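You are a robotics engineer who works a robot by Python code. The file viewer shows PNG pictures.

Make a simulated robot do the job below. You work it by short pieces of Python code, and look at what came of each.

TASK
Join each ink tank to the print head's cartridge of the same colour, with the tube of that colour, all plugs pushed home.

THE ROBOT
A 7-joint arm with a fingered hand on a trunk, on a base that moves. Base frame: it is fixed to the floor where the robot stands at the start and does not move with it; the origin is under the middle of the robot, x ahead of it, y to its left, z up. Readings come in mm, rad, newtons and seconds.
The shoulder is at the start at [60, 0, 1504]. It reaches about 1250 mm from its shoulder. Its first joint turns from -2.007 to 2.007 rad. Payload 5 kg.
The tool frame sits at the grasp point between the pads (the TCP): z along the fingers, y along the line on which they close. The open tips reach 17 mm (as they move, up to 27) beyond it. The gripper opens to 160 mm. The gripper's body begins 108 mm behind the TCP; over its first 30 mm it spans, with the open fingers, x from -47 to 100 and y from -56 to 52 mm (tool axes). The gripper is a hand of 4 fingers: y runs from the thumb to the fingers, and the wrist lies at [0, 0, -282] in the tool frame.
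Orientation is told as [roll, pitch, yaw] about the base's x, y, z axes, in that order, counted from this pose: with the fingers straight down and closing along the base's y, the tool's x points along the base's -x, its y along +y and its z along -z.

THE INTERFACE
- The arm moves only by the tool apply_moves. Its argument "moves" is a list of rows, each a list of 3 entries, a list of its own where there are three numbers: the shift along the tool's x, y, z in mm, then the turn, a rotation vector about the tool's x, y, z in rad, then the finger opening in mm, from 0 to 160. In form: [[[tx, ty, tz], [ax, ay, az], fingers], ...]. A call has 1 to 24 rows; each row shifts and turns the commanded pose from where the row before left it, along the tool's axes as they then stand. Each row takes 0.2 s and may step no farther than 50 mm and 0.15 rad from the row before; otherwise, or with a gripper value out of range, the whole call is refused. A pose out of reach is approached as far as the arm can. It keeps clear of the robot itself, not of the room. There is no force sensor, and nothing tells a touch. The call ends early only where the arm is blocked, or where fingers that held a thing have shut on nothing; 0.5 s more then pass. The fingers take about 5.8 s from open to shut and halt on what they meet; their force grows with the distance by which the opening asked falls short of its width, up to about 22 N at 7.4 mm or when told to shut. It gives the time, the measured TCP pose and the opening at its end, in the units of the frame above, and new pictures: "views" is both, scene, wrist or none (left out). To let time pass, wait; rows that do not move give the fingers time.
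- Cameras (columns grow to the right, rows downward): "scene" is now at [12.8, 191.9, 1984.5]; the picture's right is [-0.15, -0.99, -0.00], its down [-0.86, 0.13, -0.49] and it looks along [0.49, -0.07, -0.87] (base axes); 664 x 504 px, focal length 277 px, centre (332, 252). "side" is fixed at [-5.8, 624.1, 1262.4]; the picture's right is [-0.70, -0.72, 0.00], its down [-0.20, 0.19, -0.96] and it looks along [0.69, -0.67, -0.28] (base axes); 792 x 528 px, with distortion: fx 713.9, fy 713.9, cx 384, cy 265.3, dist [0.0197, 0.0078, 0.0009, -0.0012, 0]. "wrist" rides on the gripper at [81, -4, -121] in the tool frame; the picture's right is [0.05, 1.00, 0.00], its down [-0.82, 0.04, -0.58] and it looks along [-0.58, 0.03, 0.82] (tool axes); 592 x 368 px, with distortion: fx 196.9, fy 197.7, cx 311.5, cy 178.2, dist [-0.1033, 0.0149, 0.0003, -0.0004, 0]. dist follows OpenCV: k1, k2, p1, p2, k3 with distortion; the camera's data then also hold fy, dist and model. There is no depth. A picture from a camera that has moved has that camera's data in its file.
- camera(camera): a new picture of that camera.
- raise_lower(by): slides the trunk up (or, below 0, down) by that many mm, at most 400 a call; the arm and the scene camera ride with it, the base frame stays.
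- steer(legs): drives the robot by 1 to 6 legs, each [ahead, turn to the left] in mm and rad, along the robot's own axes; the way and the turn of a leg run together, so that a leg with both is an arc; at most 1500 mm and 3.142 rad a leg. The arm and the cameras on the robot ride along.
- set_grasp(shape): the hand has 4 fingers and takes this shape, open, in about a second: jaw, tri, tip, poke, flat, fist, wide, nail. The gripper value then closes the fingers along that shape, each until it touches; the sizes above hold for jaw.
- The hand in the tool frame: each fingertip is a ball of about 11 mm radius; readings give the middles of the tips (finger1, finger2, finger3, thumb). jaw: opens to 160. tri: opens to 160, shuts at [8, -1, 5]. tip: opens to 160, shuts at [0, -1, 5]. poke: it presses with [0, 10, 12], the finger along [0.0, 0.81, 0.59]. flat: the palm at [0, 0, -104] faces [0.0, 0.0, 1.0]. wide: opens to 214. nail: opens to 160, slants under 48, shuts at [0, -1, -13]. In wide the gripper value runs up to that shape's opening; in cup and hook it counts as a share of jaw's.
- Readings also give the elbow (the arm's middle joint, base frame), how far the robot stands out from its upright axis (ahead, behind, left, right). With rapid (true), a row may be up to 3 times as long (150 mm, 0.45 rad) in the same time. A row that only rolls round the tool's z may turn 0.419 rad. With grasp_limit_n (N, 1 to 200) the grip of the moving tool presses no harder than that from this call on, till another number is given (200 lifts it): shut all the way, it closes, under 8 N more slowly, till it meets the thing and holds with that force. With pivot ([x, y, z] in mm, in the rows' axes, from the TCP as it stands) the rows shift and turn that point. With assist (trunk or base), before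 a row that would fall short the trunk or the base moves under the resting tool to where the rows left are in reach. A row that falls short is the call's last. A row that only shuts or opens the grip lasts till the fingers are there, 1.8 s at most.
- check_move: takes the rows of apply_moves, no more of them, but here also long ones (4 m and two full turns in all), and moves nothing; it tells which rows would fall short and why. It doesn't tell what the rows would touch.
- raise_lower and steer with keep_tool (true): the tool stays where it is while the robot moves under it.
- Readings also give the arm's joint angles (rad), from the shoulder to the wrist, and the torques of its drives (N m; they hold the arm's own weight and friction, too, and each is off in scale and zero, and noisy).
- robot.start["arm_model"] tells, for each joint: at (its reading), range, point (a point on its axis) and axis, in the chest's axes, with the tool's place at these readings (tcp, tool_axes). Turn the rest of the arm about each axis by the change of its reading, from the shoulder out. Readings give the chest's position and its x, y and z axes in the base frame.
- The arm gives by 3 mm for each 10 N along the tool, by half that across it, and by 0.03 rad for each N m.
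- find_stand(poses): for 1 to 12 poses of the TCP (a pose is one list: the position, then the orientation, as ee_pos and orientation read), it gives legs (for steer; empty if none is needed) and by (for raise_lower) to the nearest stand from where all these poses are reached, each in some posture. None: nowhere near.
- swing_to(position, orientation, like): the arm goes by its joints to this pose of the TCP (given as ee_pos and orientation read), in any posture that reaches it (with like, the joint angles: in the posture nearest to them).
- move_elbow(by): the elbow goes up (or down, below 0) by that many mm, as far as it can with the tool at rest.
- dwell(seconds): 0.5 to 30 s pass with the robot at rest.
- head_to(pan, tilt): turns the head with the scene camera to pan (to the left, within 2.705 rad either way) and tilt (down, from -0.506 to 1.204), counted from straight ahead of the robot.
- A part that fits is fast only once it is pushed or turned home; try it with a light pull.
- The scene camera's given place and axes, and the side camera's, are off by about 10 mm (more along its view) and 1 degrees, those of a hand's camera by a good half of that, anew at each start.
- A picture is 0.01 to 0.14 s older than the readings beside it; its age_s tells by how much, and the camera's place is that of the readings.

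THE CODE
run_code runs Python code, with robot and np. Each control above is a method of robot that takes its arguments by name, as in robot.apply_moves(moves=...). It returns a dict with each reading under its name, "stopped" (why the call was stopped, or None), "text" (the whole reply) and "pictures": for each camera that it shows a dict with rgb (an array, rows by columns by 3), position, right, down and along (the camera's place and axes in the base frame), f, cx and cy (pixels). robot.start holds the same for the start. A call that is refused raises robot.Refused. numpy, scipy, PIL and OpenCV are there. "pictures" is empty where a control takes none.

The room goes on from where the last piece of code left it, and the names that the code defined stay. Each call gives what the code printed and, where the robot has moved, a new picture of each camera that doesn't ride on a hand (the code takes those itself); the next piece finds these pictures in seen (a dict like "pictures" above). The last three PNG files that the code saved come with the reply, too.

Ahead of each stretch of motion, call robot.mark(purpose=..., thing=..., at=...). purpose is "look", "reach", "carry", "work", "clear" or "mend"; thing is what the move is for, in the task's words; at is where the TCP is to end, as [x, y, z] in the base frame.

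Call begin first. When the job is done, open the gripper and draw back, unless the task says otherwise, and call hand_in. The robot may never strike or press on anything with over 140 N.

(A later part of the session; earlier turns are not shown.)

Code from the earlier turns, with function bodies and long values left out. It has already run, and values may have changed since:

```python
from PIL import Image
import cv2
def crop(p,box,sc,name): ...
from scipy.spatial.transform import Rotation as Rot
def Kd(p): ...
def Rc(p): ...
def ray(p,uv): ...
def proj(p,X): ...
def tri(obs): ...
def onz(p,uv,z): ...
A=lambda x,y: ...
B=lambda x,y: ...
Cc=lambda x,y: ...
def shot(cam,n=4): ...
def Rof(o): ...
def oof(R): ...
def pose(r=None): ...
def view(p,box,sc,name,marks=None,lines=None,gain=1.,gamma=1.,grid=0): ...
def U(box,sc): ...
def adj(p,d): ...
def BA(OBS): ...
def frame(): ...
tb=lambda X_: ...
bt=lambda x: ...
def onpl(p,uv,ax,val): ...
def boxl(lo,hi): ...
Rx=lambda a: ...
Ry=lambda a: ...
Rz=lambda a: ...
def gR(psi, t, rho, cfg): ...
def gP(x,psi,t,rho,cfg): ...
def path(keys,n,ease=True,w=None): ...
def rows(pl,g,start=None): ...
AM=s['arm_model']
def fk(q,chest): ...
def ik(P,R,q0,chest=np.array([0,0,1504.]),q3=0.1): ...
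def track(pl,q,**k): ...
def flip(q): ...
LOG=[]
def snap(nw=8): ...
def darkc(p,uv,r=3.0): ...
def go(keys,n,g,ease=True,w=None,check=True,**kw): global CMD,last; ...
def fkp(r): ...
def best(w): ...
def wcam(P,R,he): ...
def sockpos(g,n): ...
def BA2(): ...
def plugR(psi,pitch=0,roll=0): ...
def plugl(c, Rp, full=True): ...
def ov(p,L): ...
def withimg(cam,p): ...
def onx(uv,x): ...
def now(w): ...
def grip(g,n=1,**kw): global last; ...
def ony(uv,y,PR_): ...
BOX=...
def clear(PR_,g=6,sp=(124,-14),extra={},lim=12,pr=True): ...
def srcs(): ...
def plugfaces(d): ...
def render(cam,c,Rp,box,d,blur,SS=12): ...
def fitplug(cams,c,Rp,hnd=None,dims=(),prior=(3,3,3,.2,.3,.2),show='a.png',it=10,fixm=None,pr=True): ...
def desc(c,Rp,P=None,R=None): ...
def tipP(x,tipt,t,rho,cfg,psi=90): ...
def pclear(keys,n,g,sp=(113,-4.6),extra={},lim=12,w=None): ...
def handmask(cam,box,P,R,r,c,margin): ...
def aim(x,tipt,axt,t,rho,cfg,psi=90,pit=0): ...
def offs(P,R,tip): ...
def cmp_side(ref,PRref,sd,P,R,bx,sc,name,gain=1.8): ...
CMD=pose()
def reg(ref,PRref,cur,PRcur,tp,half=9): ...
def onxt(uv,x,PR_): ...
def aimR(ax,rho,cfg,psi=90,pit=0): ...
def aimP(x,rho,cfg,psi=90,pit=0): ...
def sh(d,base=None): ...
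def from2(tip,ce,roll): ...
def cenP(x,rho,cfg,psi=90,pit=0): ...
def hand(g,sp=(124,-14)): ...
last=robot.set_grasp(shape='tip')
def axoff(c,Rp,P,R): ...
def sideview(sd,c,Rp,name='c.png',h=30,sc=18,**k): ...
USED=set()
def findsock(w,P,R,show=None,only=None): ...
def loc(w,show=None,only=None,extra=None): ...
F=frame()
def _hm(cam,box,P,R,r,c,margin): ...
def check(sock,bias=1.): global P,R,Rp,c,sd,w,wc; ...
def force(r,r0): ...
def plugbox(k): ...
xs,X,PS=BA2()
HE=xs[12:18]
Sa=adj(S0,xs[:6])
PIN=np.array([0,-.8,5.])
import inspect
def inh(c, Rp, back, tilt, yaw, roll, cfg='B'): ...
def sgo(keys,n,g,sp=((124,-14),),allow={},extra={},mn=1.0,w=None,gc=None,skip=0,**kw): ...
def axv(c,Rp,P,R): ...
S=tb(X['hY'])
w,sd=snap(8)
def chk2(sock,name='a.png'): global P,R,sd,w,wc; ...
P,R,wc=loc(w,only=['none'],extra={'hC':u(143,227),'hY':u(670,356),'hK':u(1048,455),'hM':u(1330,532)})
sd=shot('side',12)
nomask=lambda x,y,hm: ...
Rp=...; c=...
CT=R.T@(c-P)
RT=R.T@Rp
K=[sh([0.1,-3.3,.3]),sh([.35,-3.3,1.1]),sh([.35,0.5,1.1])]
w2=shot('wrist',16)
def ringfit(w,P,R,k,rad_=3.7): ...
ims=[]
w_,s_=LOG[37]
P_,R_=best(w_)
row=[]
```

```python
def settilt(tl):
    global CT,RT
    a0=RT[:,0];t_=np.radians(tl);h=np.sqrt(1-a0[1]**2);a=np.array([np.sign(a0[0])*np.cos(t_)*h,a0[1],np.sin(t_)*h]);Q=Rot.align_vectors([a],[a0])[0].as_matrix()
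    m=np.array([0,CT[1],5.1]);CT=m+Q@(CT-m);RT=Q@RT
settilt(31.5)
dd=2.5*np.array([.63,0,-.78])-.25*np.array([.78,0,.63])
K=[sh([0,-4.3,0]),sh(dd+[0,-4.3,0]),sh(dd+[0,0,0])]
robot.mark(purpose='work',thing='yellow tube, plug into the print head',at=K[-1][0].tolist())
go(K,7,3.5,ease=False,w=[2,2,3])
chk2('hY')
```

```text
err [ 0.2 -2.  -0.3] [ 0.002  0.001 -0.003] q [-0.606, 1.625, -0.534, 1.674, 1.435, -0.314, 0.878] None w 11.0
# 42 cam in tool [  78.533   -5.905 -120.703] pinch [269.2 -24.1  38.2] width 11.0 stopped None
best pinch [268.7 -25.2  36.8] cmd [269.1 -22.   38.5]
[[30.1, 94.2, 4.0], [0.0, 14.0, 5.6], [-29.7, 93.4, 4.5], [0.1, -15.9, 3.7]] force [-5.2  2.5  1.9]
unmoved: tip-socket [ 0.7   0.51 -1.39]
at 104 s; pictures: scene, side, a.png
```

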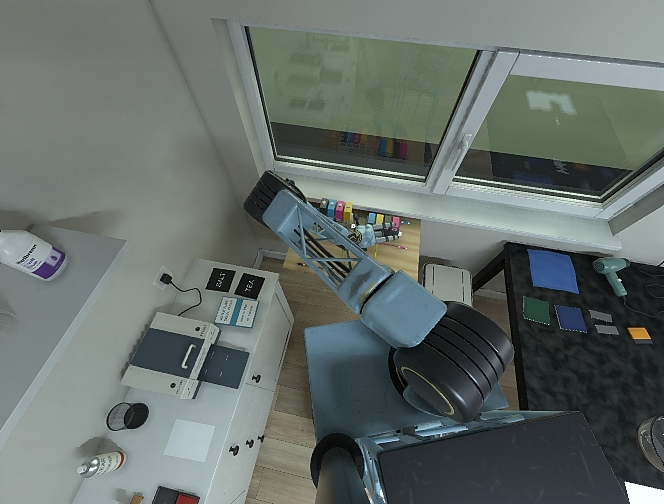

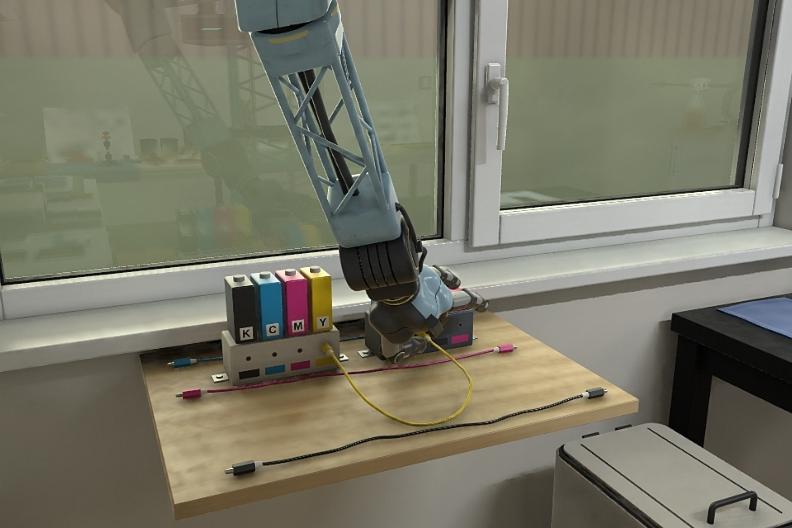

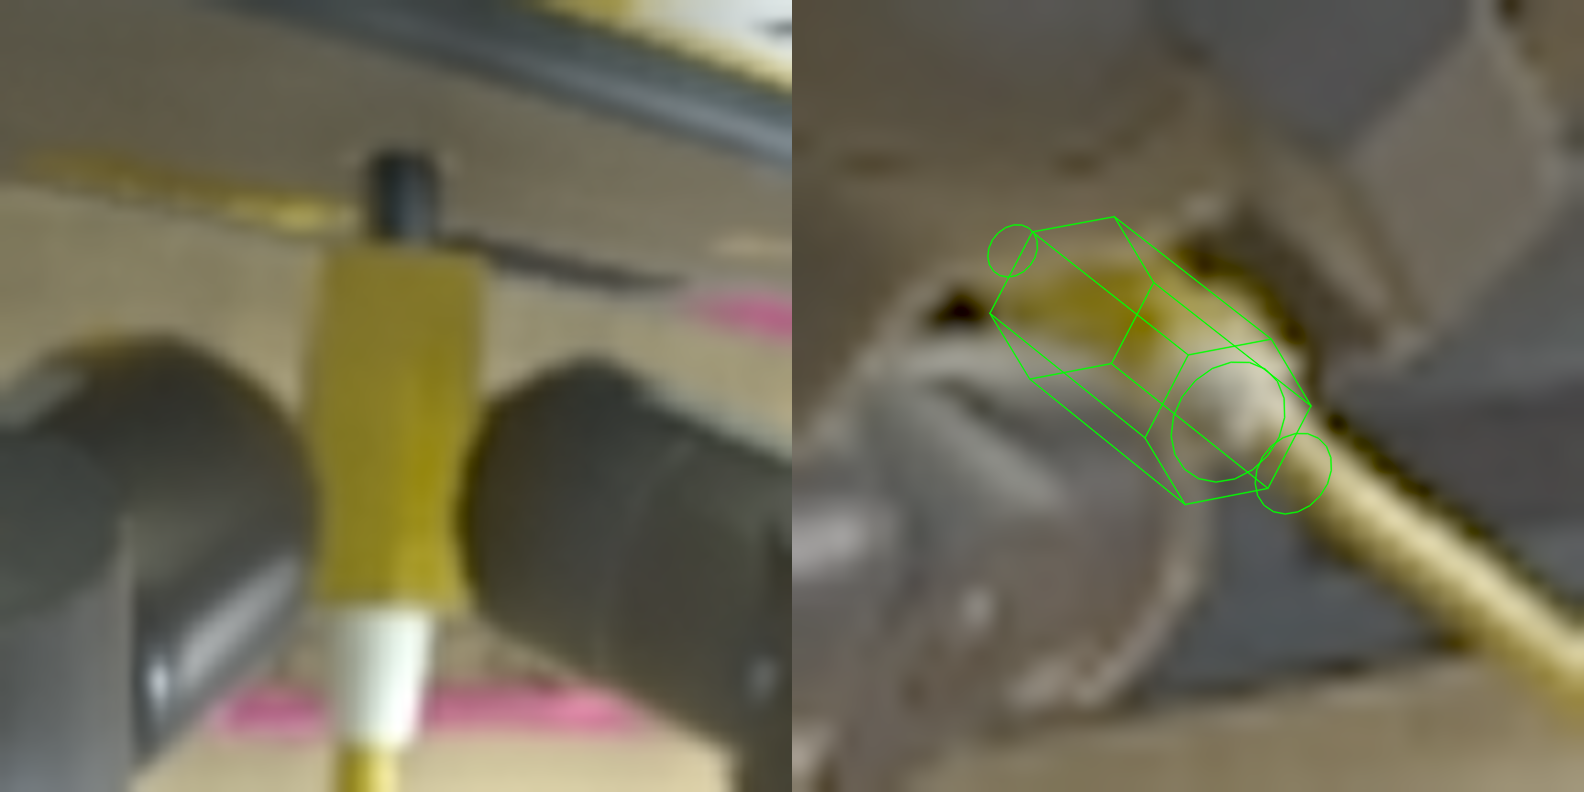

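```python
ref=dict(w['r'])
G=sh([0,7.5,0]);robot.mark(purpose='work',thing='yellow tube, plug into the print head',at=sh([0,13,0])[0].tolist())
go([G],5,0,ease=False)
chk2('hY')
```

```text
err [-0.1 -4.1 -0.9] [ 0.001 -0.001 -0.003] q [-0.597, 1.623, -0.538, 1.663, 1.449, -0.309, 0.853] None w 11.0
# 43 cam in tool [  80.565   -4.85  -121.313] pinch [269.  -18.6  37.6] width 11.0 stopped None
best pinch [268.3 -18.9  37.4] cmd [269.1 -14.5  38.5]
[[30.1, 94.2, 4.0], [0.0, 14.0, 5.6], [-29.7, 93.4, 4.5], [0.1, -15.9, 3.7]] force [1.1 4.6 0.4]
unmoved: tip-socket [ 0.34  6.75 -0.84]
at 106 s; pictures: scene, side, a.png
```

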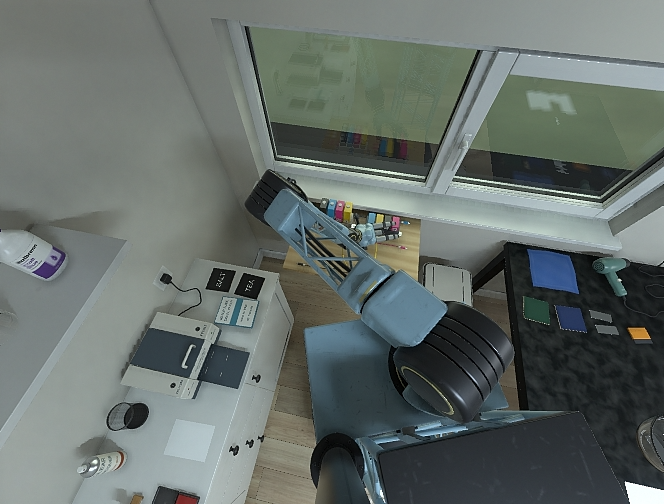

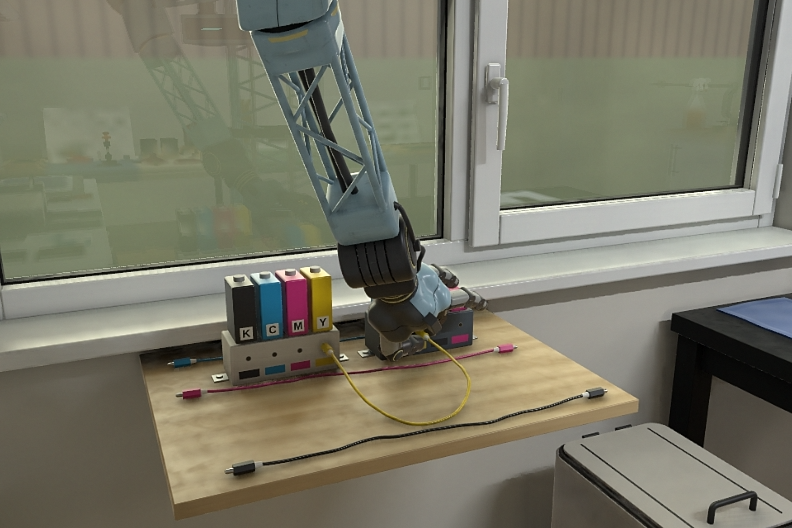

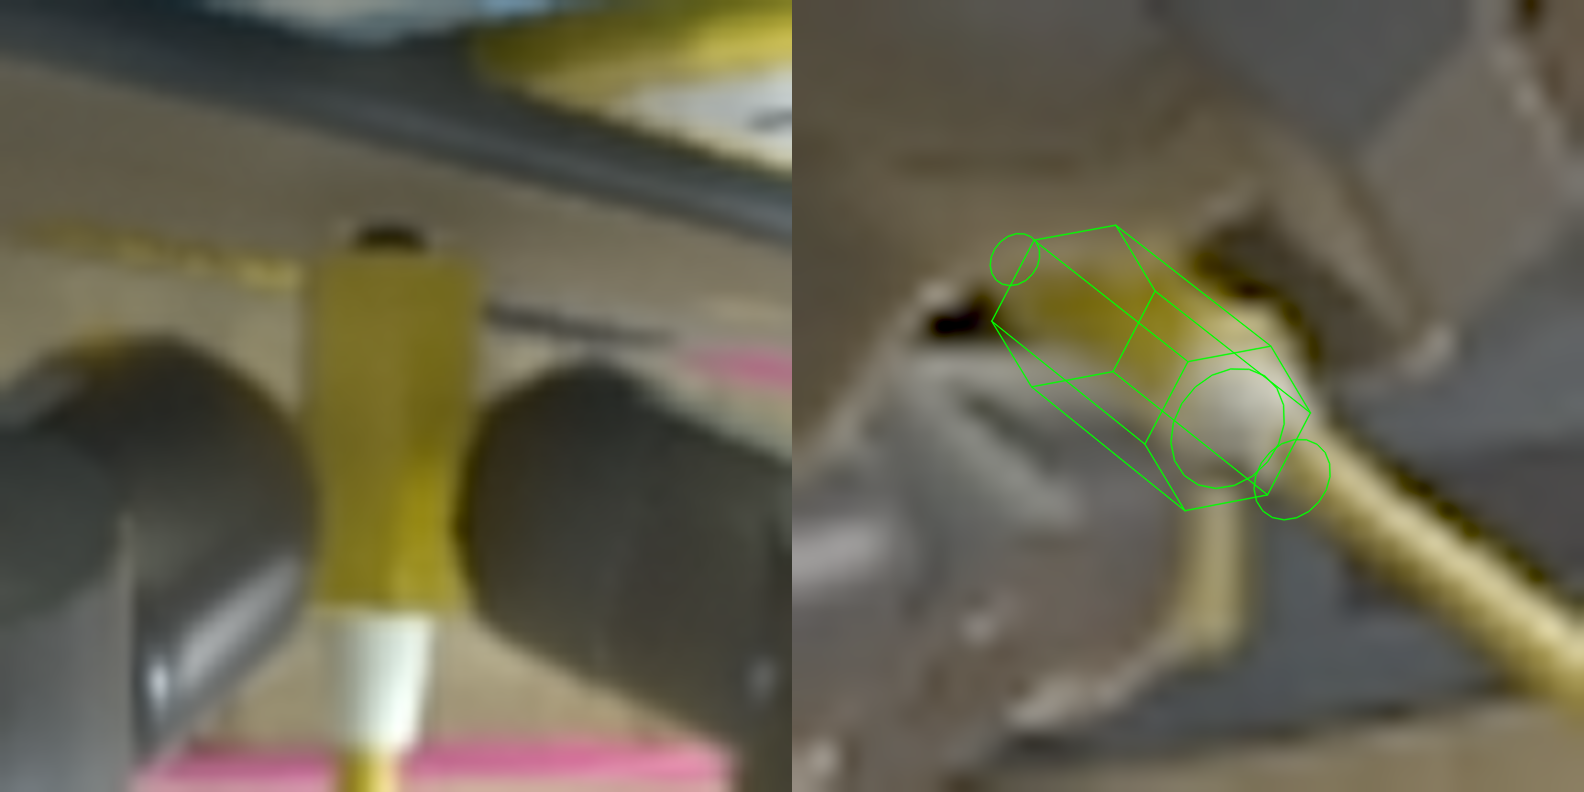

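```python
go([sh([0,5.5,0])],4,0,ease=False)
chk2('hY')
```

```text
err [ 0.8 -6.   0.2] [-0.    -0.003 -0.003] q [-0.592, 1.623, -0.538, 1.656, 1.466, -0.305, 0.831] None w 11.0
# 44 cam in tool [  79.908   -4.286 -122.371] pinch [269.8 -15.1  38.7] width 11.0 stopped None
best pinch [269.2 -16.2  38.4] cmd [269.1  -9.   38.5]
[[30.1, 94.2, 4.0], [-0.3, 13.9, 4.9], [-29.7, 93.4, 4.5], [0.1, -15.9, 3.7]] force [ 1.9 12.9 -1.2]
unmoved: tip-socket [1.25 9.46 0.14]
at 107 s; pictures: scene, side, a.png
```

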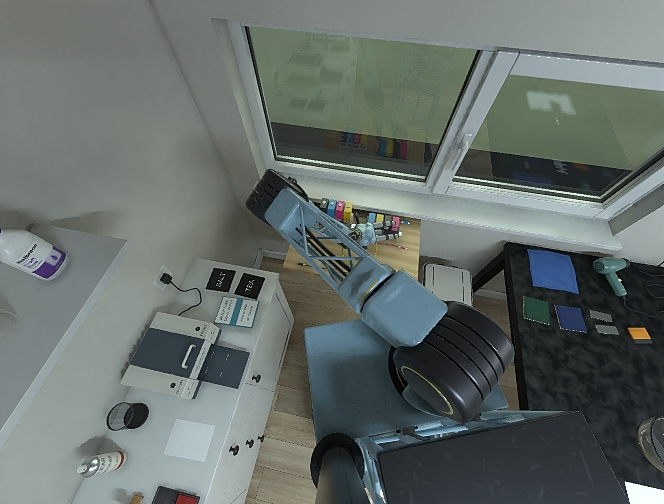

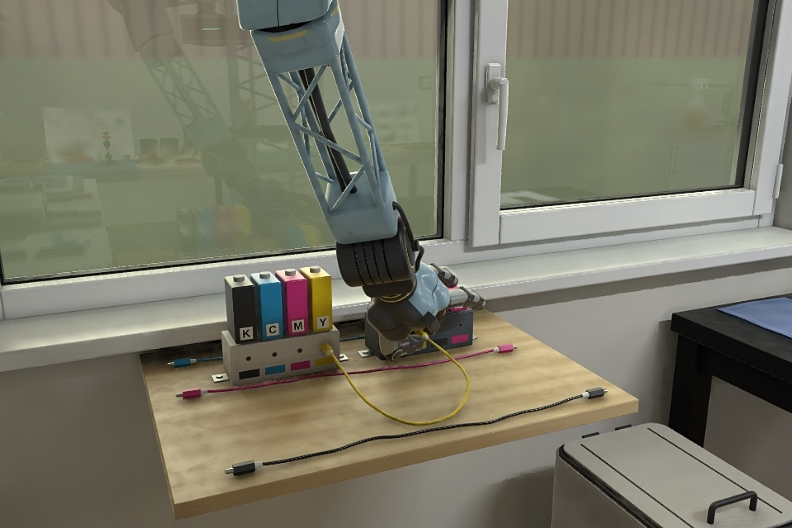

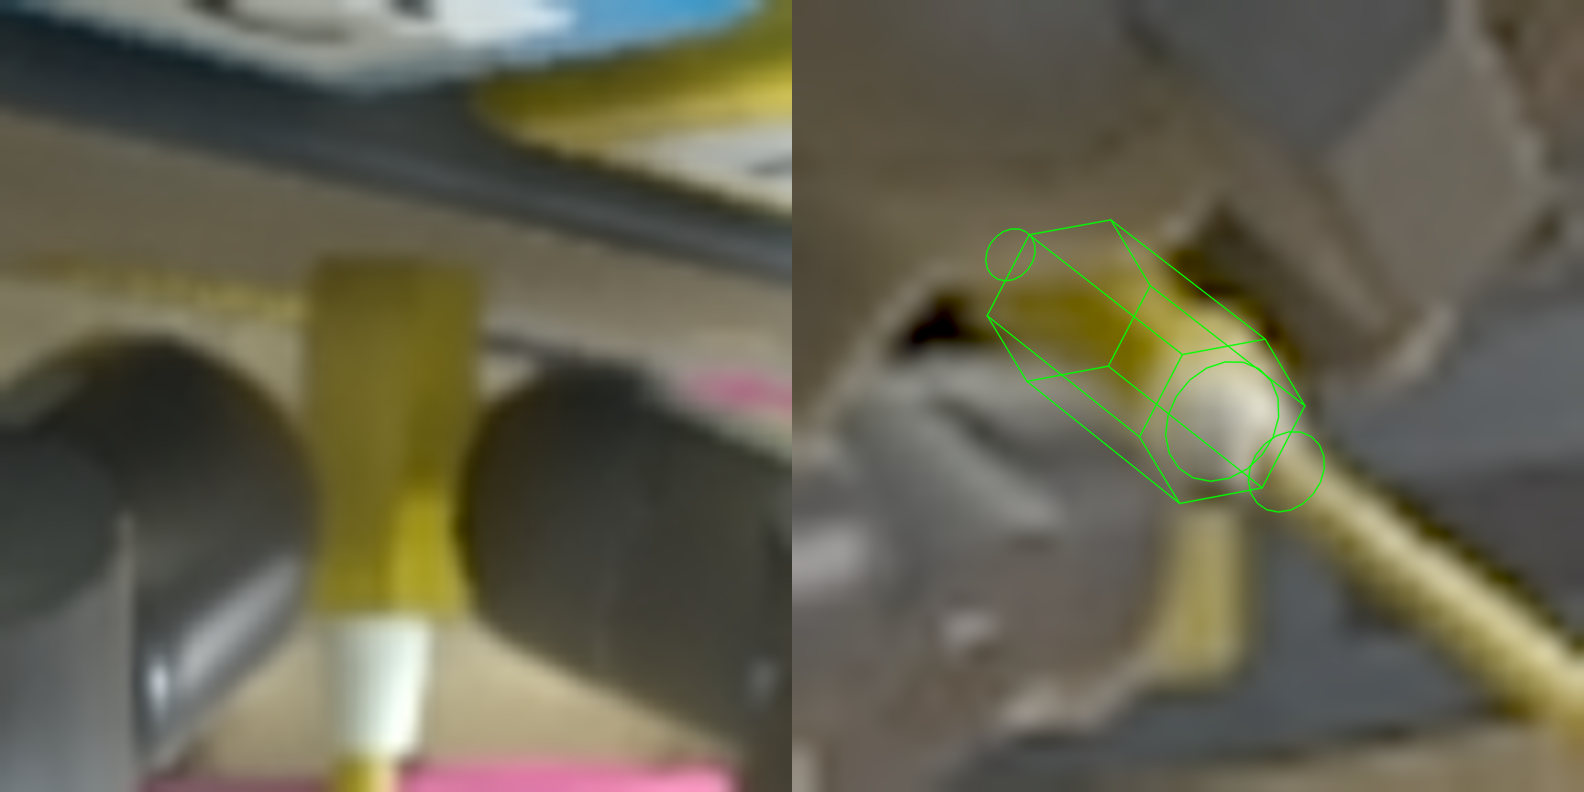

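```python
G=sh([0,-7.8,0]);robot.mark(purpose='work',thing='yellow tube, light pull on the plug in the print head',at=G[0].tolist())
go([G],4,0,ease=False)
chk2('hY')
sc_=shot('scene',4);view(withimg(Sa,sd),(130,260,660,520),3,'b.png',gamma=.8);
```

```text
err [-1.7  0.6  0.8] [-0.001  0.003 -0.002] q [-0.597, 1.623, -0.536, 1.663, 1.445, -0.312, 0.859] None w 10.5
# 45 cam in tool [  78.868   -4.062 -120.817] pinch [267.4 -16.2  39.3] width 10.5 stopped None
best pinch [267.6 -17.4  38.6] cmd [269.1 -16.8  38.5]
[[30.1, 94.2, 4.0], [-0.3, 14.2, 5.8], [-29.7, 93.4, 4.5], [0.1, -15.9, 3.7]] force [ 2.4 -1.6  0.3]
unmoved: tip-socket [-0.39  8.3   0.37]
at 108 s; pictures: scene, side, a.png, b.png
```

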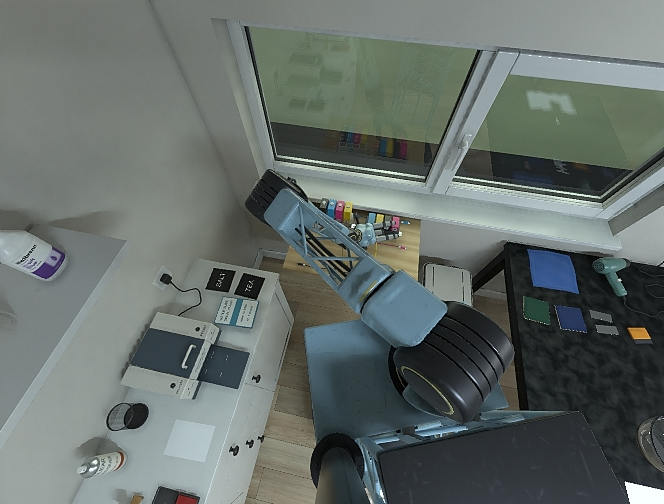

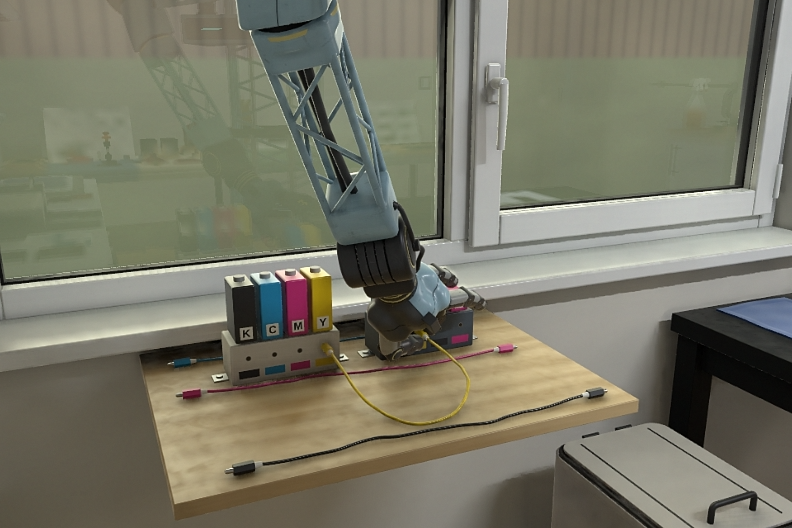

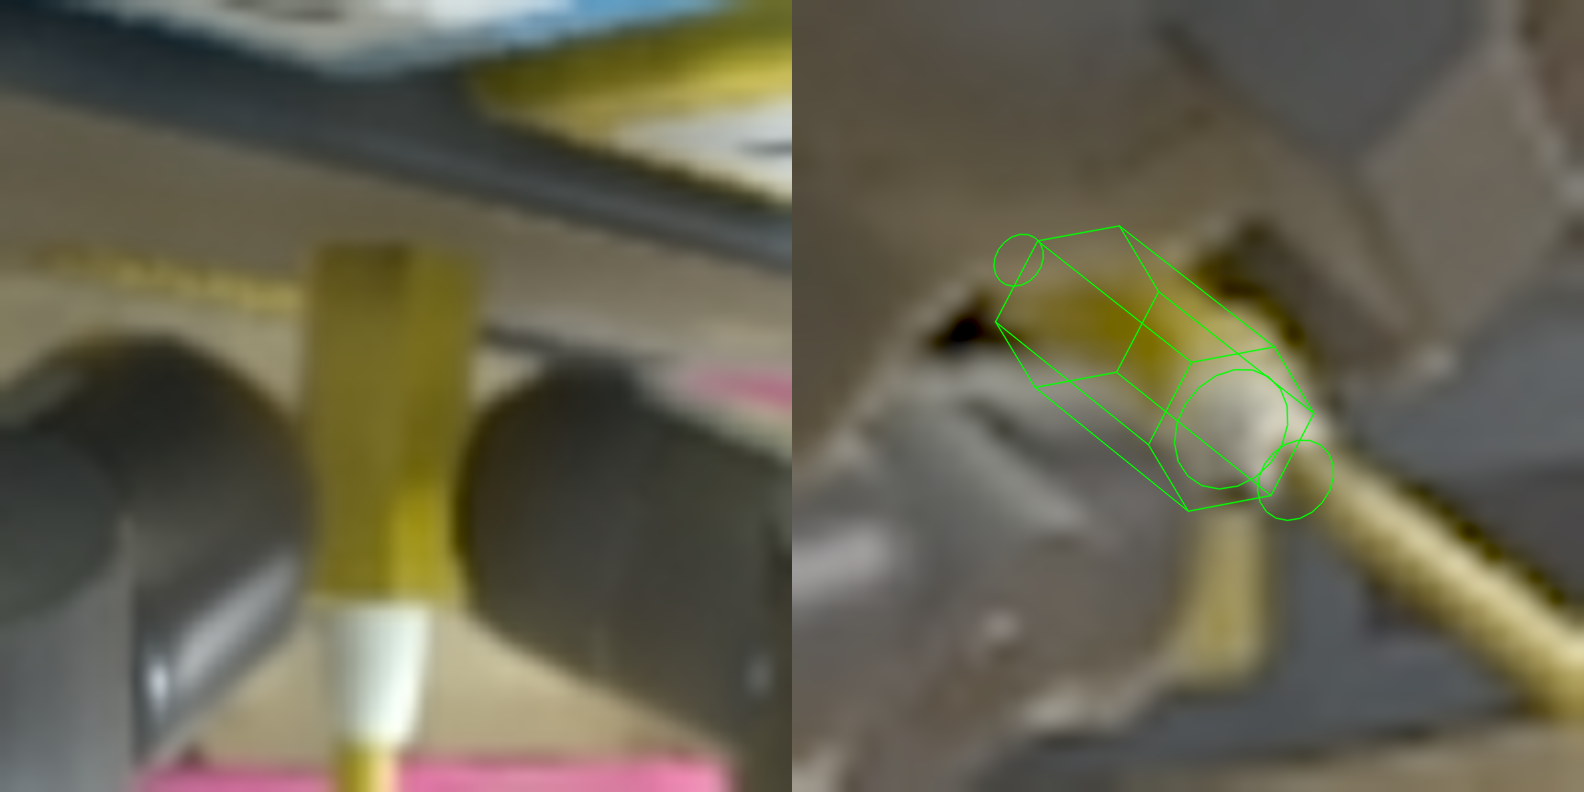

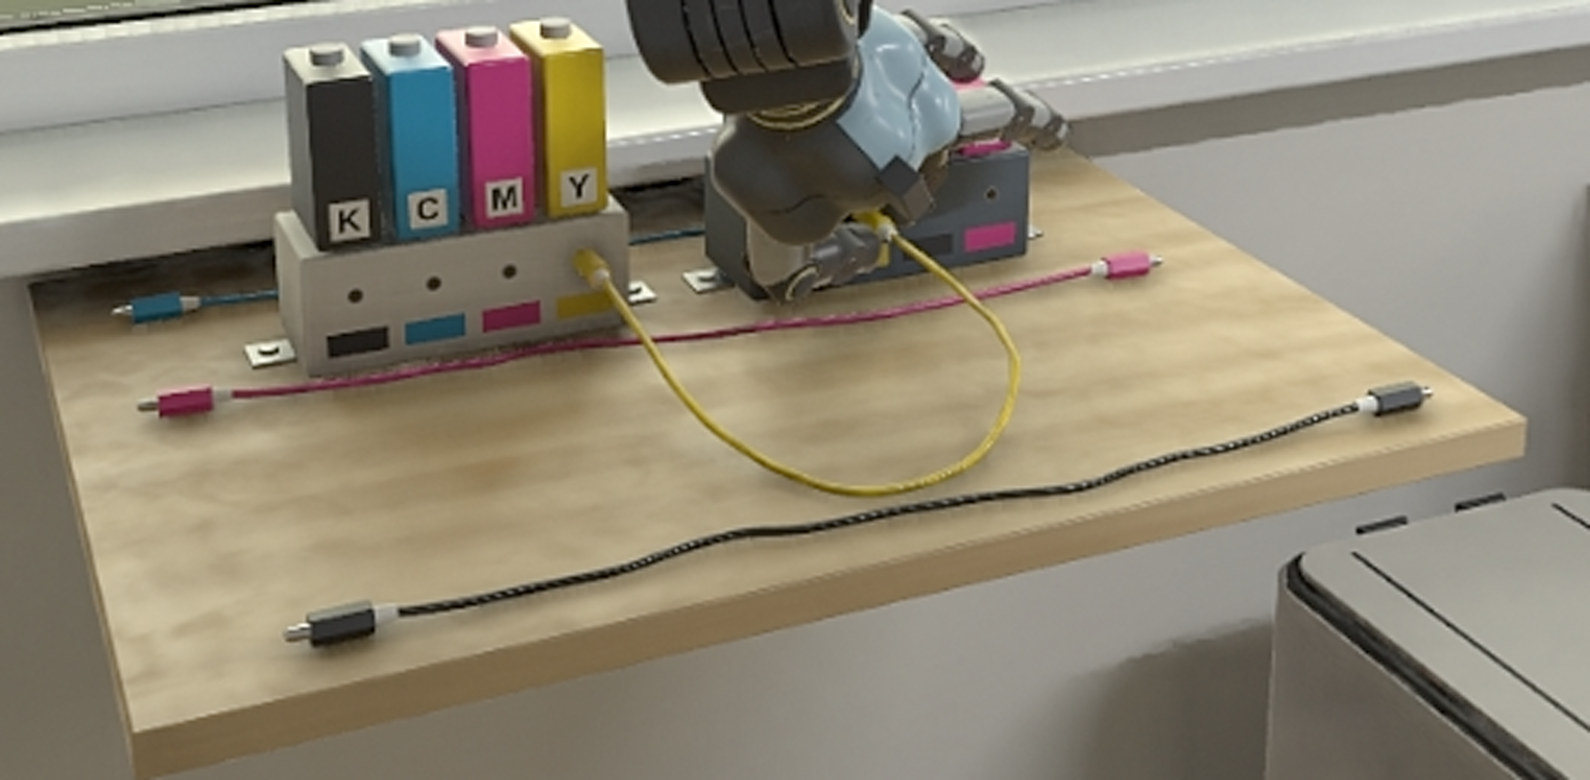

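```python
USED.add('hY')
c,Rp,d=fitplug([withimg(Sa,sd)],bt([430,-232,5.7]),plugR(0,0,0),None,it=10,show='a.png',prior=(4,4,.05,.05,.02,.2));desc(c,Rp)
cK,RK=c,Rp
print([j['range'] for j in (AM['joints'] if isinstance(AM,dict) and 'joints' in AM else AM)])
plugbox('hY')
EX={'mR':((380,-50,0),(425,-35,11.5))}
for t in(34,38,42):
    for rho in(0,3): print(t,rho,end=' ');clear(gP([305.6,-17,39.7],90,t,rho,'B'),11,(94,4),EX,lim=8)
for g,v,z in((50,-237,-4),(15,-256,5.7)):
    for ps in(0,-12):print(g,ps,end=' ');clear(gP([424,v,z],ps,38,-32,'B'),g)
rel=sh([0,1,0]);up=(rel[0]-45*rel[1][:,2]+F@[0,5,5],rel[1])
K=[up,gP([340,-150,85],45,36,5,'B'),gP([420,-248,45],0,38,-30,'B')]
print(robot.check_move(moves=rows(path([CMD]+K,22),50,CMD))['text'])
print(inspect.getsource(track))
```

```text
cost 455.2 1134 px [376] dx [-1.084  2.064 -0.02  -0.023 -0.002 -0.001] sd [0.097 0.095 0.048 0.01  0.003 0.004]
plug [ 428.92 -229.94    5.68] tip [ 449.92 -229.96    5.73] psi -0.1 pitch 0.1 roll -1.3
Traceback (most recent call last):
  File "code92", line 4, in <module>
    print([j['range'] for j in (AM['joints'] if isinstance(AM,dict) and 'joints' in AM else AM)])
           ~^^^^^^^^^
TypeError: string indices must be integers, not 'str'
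at 108 s; pictures: a.png
```

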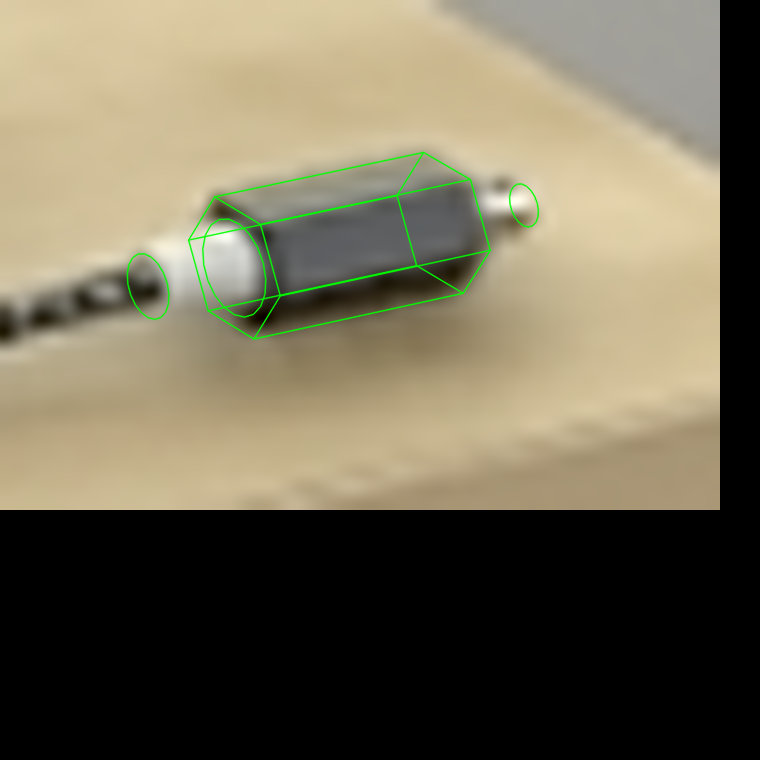

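```python
print(AM['range'])
plugbox('hY')
# plugs as round bodies for the clearance check
_clear0=clear
CYL={}
def plugcyl(k):
    BOX.pop('plug'+k,None);BOX.pop('cone'+k,None);u0,_,z0=tb(X[k])
    CYL['plug'+k]=np.array([[u0,v,z0,6.4] for v in(-3,-8,-13,-18.5)]+[[u0,-22,z0,5.5],[u0,-26,z0,4.1],[u0,-30,z0,3.4],[u0,-34,z0,2.8]]+[[u0,v,z0-(v+33)**2/330,2.2] for v in range(-38,-85,-4)])
def clear(PR_,g=6,sp=(124,-14),extra={},lim=12,pr=True):
    out=_clear0(PR_,g,sp,extra,lim,False);nm,S_=hand(g,sp);x=tb(PR_[0]+S_[:,:3]@PR_[1].T);nm=np.array(nm)
    for b,cy in CYL.items():
        d=(np.linalg.norm(x[:,None]-cy[None,:,:3],axis=2)-cy[None,:,3]).min(1)-S_[:,3]
        for n_ in set(nm[d<lim]): out[str(n_)+'-'+b]=round(float(d[nm==n_].min()),1)
    if pr:print(out)
    return out
plugcyl('tY');plugcyl('hY')
EX={'mR':((380,-50,0),(425,-35,11.5))}
for t in(34,38,42,46):
    for rho in(0,3): print(t,rho,end=' ');clear(gP([305.6,-17,39.7],90,t,rho,'B'),11,(94,4),EX,lim=8)
for g,v,z in((54,-243,-4.5),(15,-256,5.7)):
    for ps in(0,-12):print(g,ps,end=' ');clear(gP([424,v,z],ps,38,-32,'B'),g)
rel=sh([0,1,0]);up=(rel[0]-45*rel[1][:,2]+F@[0,5,5],rel[1])
K=[up,gP([340,-150,85],45,36,5,'B'),gP([420,-248,45],0,38,-30,'B')]
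print(robot.check_move(moves=rows(path([CMD]+K,22),50,CMD))['text'])
```

```text
[[-1.95477, 1.95477], [-0.31416, 2.70526], [-2.56563, 2.56563], [0.03491, 2.56563], [-2.86234, 2.86234], [-2.00713, 2.00713], [-3.00197, 3.00197]]
34 0 {'f2-headbase': 5.4, 'th-headbase': 4.6, 'f3-mR': 1.3, 'th-plughY': -0.8}
34 3 {'f2-headbase': 5.4, 'th-headbase': 4.6, 'f3-mR': 6.2, 'th-plughY': -1.6}
38 0 {'f2-headbase': 5.4, 'th-headbase': 4.6, 'f3-mR': -0.5, 'th-plughY': -0.8}
38 3 {'f2-headbase': 5.4, 'th-headbase': 4.6, 'f3-mR': 4.5, 'th-plughY': -1.6}
42 0 {'f2-headbase': 5.3, 'th-headbase': 4.7, 'f3-mR': -2.1, 'th-plughY': -0.9}
42 3 {'f2-headbase': 5.3, 'th-headbase': 4.7, 'f3-mR': 2.9, 'th-plughY': -1.6}
46 0 {'f2-headbase': 5.3, 'th-headbase': 4.7, 'f3-table': 7.8, 'f3-mR': -3.7, 'th-plughY': -0.9}
46 3 {'f2-headbase': 5.3, 'th-headbase': 4.7, 'f3-mR': 1.3, 'th-plughY': -1.6}
54 0 {'f2-table': 6.2, 'th-table': 3.9}
54 -12 {'f2-table': 5.6, 'th-table': 3.9}
15 0 {'f2-table': 1.6, 'th-table': 3.8}
15 -12 {'f2-table': 1.4, 'th-table': 3.8}
every row is in reach
fingertips at the last pose, as now bent (base frame): [[336.0, -183.0, 831.0], [418.0, -190.0, 853.0], [370.0, -145.0, 798.0], [442.0, -197.0, 870.0]]
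at 108 s; pictures: scene, side
```

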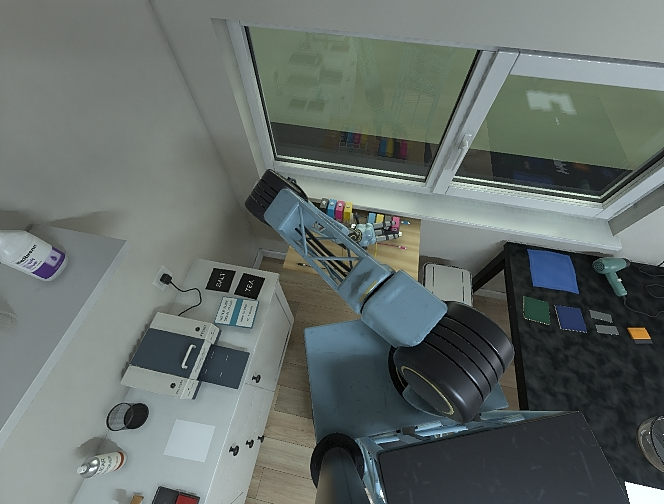

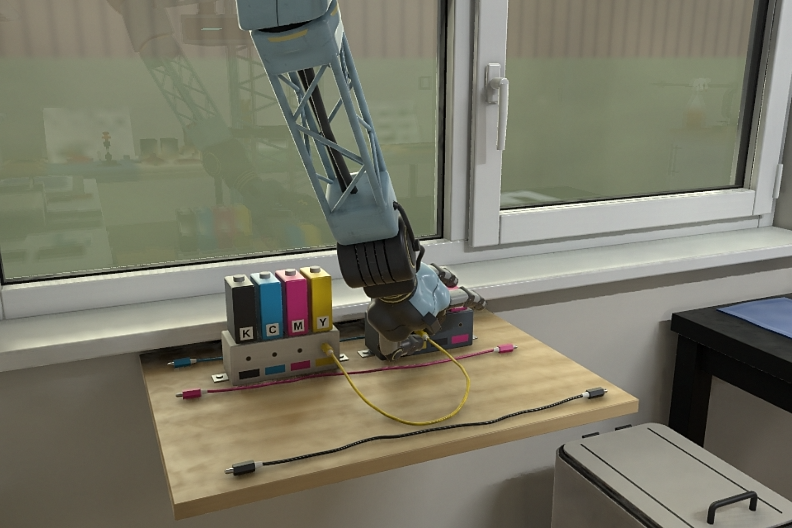

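```python
c,Rp,d=fitplug([withimg(Sa,sd)],bt([-83,-10,5.7]),plugR(172,0,0),None,it=10,show='a.png',prior=(4,4,.05,.05,.02,.2));desc(c,Rp)
cM,RM=c,Rp;x0=tb(c-21*Rp[:,0]);print(x0)
EX={'cL':((-102,99,0),(-60,113,11.5))}
for ps in(176,182,188):
    for t in(0,-8,-15):print(ps,t,end=' ');clear(gP([x0[0],x0[1],13.2],ps,t,-1,'B'),4.5,extra=EX)
print('grip')
for v in(-15,-30):
  for t in(30,36,42):
    for sp in((124,-14),(100,2)):print(v,t,sp,end=' ');clear(gP([-153,v,2],181,t,10,'B'),14,sp,extra=EX)
print('tM')
for t in(36,42,48):
    for rho in(12,20,28):print(t,rho,end=' ');clear(gP([75.9,-16,39.7],90,t,rho,'B'),11,(94,4),lim=9)
view(withimg(Sa,sd),(130,330,330,430),8,'b.png',gamma=.8,lines=ov(Sa,[bt(np.array([[-138,v,0] for v in np.linspace(-250,170,30)]))]));
```

```text
cost 530.0 1284 px [426] dx [ 0.262 -0.321  0.011  0.096  0.029 -0.014] sd [0.07  0.139 0.049 0.012 0.006 0.014]
plug [-83.21  -9.65   5.71] tip [-103.96   -6.46    5.1 ] psi 171.3 pitch -1.7 roll 5.5
[-62.466 -12.828   6.323]
176 0 {'f3-tankbase': -2.0, 'f3-tanks': -2.1, 'body-tanks': -4.1, 'box-tanks': 3.9, 'body-caps': 6.7, 'f2-table': 1.0, 'th-table': 1.5, 'f1-sill': 2.9, 'f3-sill': 7.1, 'f2-tab1': 10.7, 'f1-cL': 7.6}
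176 -8 {'f3-tankbase': 3.8, 'f3-tanks': 7.5, 'box-tanks': 5.6, 'f2-table': 1.0, 'th-table': 1.4, 'f1-sill': 2.8, 'f3-sill': 6.8, 'f2-tab1': 11.1, 'f1-cL': 3.2}
176 -15 {'f3-tankbase': 10.2, 'f2-table': 1.0, 'th-table': 1.4, 'f1-table': 10.6, 'f1-sill': 3.0, 'f3-sill': 6.6, 'f2-tab1': 11.3, 'f1-cL': -0.8}
182 0 {'f3-tankbase': 4.5, 'f3-tanks': 3.8, 'body-tanks': -0.3, 'box-tanks': -2.4, 'body-caps': 9.3, 'f2-table': 1.0, 'th-table': 1.5, 'f1-sill': 5.8, 'f3-sill': 3.7, 'f2-tab1': 11.8, 'f1-cL': 7.5}
182 -8 {'box-tanks': 4.4, 'f2-table': 1.0, 'th-table': 1.4, 'f1-sill': 6.0, 'f3-sill': 3.8, 'f1-cL': 3.2}
182 -15 {'f2-table': 1.0, 'th-table': 1.4, 'f1-table': 10.6, 'f1-sill': 6.3, 'f3-sill': 3.8, 'f1-cL': -0.9}
188 0 {'f3-tanks': 8.0, 'body-tanks': 1.8, 'box-tanks': -6.0, 'f2-table': 1.0, 'th-table': 1.5, 'f1-sill': 10.1, 'f3-sill': 1.8, 'f1-cL': 9.0, 'f3-cL': 10.1}
188 -8 {'box-tanks': 5.5, 'f2-table': 1.0, 'th-table': 1.4, 'f1-sill': 10.5, 'f3-sill': 2.1, 'f1-cL': 6.3}
188 -15 {'f2-table': 1.0, 'th-table': 1.4, 'f1-table': 10.6, 'f1-sill': 10.9, 'f3-sill': 2.5, 'f1-cL': 4.3}
grip
-15 30 (124, -14) {'f2-table': 5.0, 'th-table': -1.9, 'f3-sill': 8.7, 'f3-cL': 11.3}
-15 30 (100, 2) {'f2-table': 5.0, 'th-table': -1.9, 'f3-table': -3.7}
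-15 36 (124, -14) {'body-tanks': 6.7, 'wrist-tanks': 11.9, 'f2-table': 4.7, 'th-table': -3.0, 'f3-table': 10.4, 'f3-sill': 8.3, 'f3-cL': 8.4}
-15 36 (100, 2) {'body-tanks': 6.7, 'wrist-tanks': 11.9, 'f2-table': 4.7, 'th-table': -3.0, 'f3-table': -6.5}
-15 42 (124, -14) {'body-tankbase': 11.4, 'box-tankbase': 8.5, 'body-tanks': -3.4, 'wrist-tanks': 4.1, 'f2-table': 4.2, 'th-table': -4.2, 'f3-table': 6.8, 'f3-sill': 8.5, 'f3-cL': 5.1}
-15 42 (100, 2) {'body-tankbase': 11.4, 'box-tankbase': 8.5, 'body-tanks': -3.4, 'wrist-tanks': 4.1, 'f2-table': 4.2, 'th-table': -4.2, 'f3-table': -9.1}
-30 30 (124, -14) {'f2-table': 5.0, 'th-table': -1.9}
-30 30 (100, 2) {'f2-table': 5.0, 'th-table': -1.9, 'f3-table': -3.7}
-30 36 (124, -14) {'f2-table': 4.7, 'th-table': -3.0, 'f3-table': 10.4, 'f3-cL': 9.9}
-30 36 (100, 2) {'f2-table': 4.7, 'th-table': -3.0, 'f3-table': -6.5}
-30 42 (124, -14) {'body-tankbase': 12.0, 'body-tanks': 8.4, 'f2-table': 4.2, 'th-table': -4.2, 'f3-table': 6.8, 'f3-cL': 8.7}
-30 42 (100, 2) {'body-tankbase': 12.0, 'body-tanks': 8.4, 'f2-table': 4.2, 'th-table': -4.2, 'f3-table': -9.1}
tM
36 12 {'f2-tankbase': 4.4, 'th-tankbase': 3.6, 'f1-tanks': 8.1, 'f2-plugtY': 1.4}
36 20 {'f2-tankbase': 4.4, 'th-tankbase': 3.6, 'f1-tanks': 2.8, 'f2-plugtY': 4.1}
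36 28 {'f2-tankbase': 4.4, 'th-tankbase': 3.6, 'f1-tanks': -2.4, 'f2-plugtY': 6.2}
42 12 {'f2-tankbase': 4.3, 'th-tankbase': 3.7, 'f2-plugtY': 1.2}
42 20 {'f2-tankbase': 4.3, 'th-tankbase': 3.7, 'f1-tanks': 5.7, 'f2-plugtY': 3.9}
42 28 {'f2-tankbase': 4.3, 'th-tankbase': 3.7, 'f1-tanks': -0.0, 'f2-plugtY': 6.2}
48 12 {'f2-tankbase': 4.3, 'th-tankbase': 3.7, 'f2-plugtY': 0.9}
48 20 {'f2-tankbase': 4.3, 'th-tankbase': 3.7, 'f1-tanks': 8.6, 'f2-plugtY': 3.6}
48 28 {'f2-tankbase': 4.3, 'th-tankbase': 3.7, 'f1-tanks': 2.2, 'f2-plugtY': 6.1}
at 108 s; pictures: a.png, b.png
```

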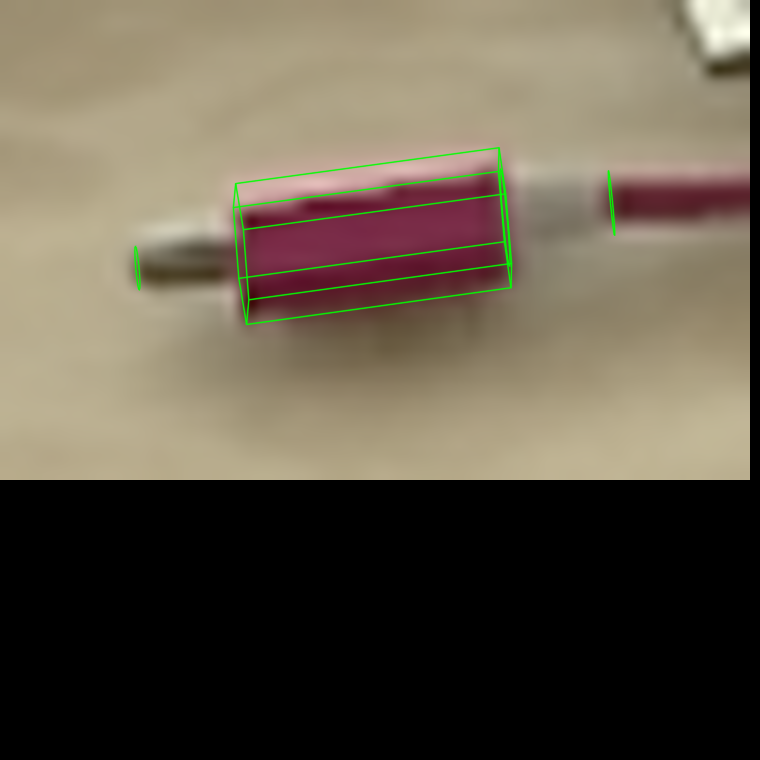

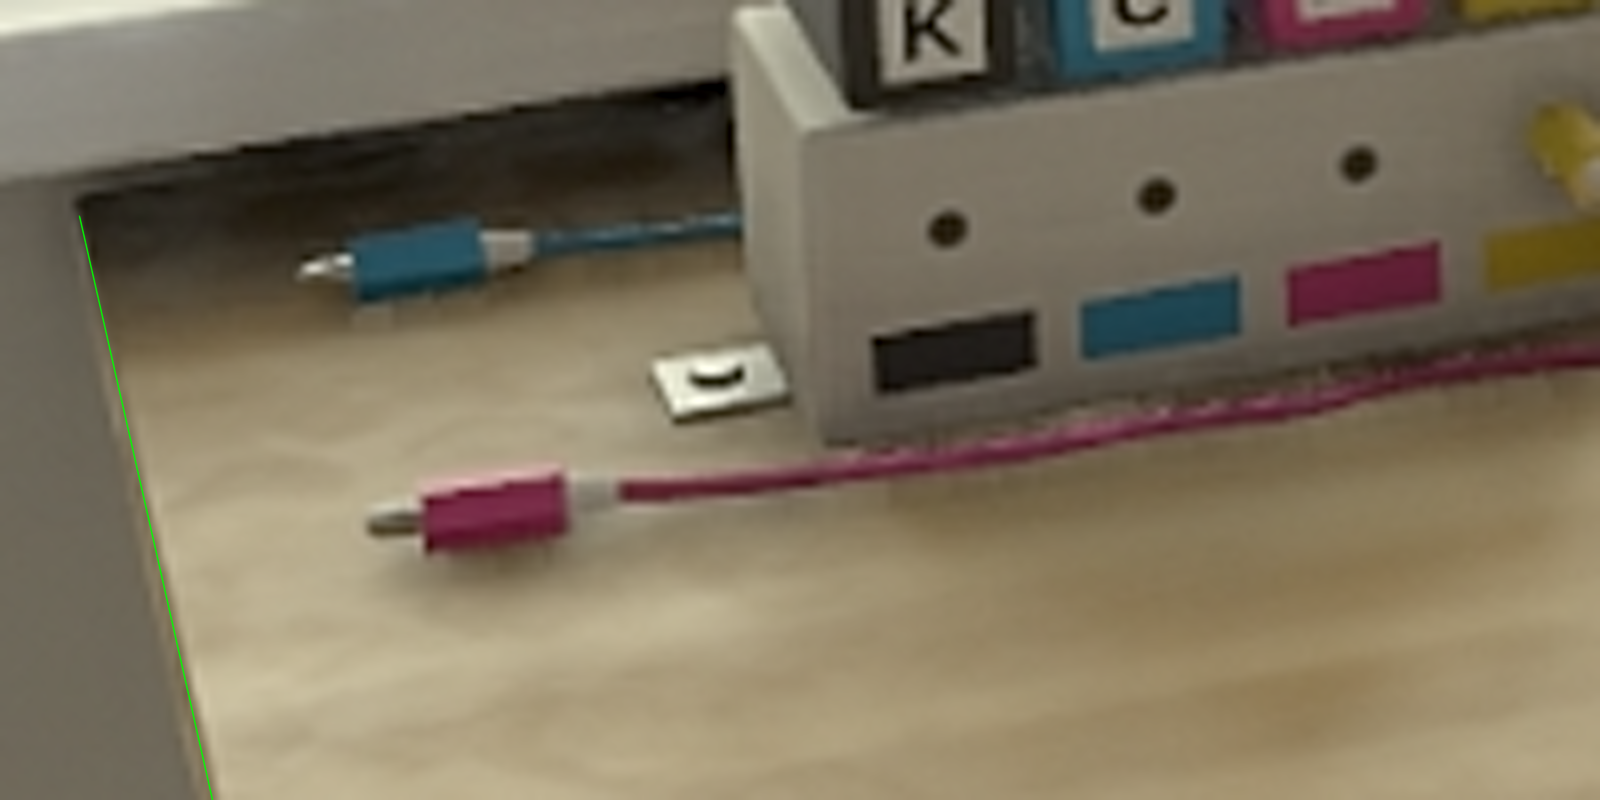

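```python
rel=sh([0,1,0]);up=(rel[0]-42*rel[1][:,2]+F@[0,0,6],rel[1])
K=[up,gP([170,-110,105],105,28,25,'B'),gP([-10,-150,95],150,5,10,'B'),gP([-80,-85,65],177,-10,3,'B'),gP([-66,-20,38],182,-12,1,'B')]
pl=path([rel]+K,24);print(robot.check_move(moves=rows(pl,20,CMD))['text'])
Q=track(pl,np.array(last['joint angles']));print(Q[::3].round(2))
robot.mark(purpose='clear',thing='yellow tube, plug in the print head',at=up[0].tolist())
go([rel],3,24,ease=False)
w,sd=snap(4);P,R,wc=now(w);view(wc,(262,105,392,200),10,'a.png',gamma=.8)
m={}
for i,p in enumerate(path([CMD]+K,48)):
    for k,v in clear(p,24 if i<16 else 10,extra=EX,pr=False).items():
        if v<m.get(k,(99,))[0]: m[k]=(v,i//2)
print(m)
```

```text
every row is in reach
fingertips at the last pose, as now bent (base frame): [[917.0, 175.0, 850.0], [832.0, 173.0, 853.0], [898.0, 119.0, 863.0], [803.0, 183.0, 856.0]]
[[-0.02  1.47  0.1   1.69  1.14 -0.95  0.56]
 [-0.09  1.34  0.1   1.88  1.07 -0.88  0.69]
 [-0.14  1.26  0.1   1.99  0.9  -0.75  0.8 ]
 [-0.2   1.22  0.1   1.95  0.93 -0.55  0.57]
 [-0.24  1.21  0.1   1.86  1.14 -0.33  0.15]
 [-0.26  1.23  0.1   1.71  1.97 -0.24 -0.9 ]
 [-0.29  1.32  0.1   1.44  2.58 -0.46 -1.75]
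 [-0.28  1.46  0.1   1.12  2.71 -0.7  -2.12]]
err [-1.4  0.1  1.2] [ 0.001  0.004 -0.002] q [-0.595, 1.623, -0.536, 1.663, 1.443, -0.314, 0.857] None w 25.3
# 46 cam in tool [  78.946   -4.286 -120.806] pinch [267.6 -15.7  39.7] width 25.3 stopped None
best pinch [268.2 -16.9  39. ] cmd [269.1 -15.8  38.5]
{'f2-headbase': (6.3, 0), 'th-headbase': (7.2, 0), 'f2-carts': (10.7, 0), 'f2-plughY': (8.3, 0), 'th-plughY': (3.5, 0), 'f1-tanks': (9.6, 16), 'f3-tanks': (-7.5, 19)}
at 110 s; pictures: scene, side, a.png
```

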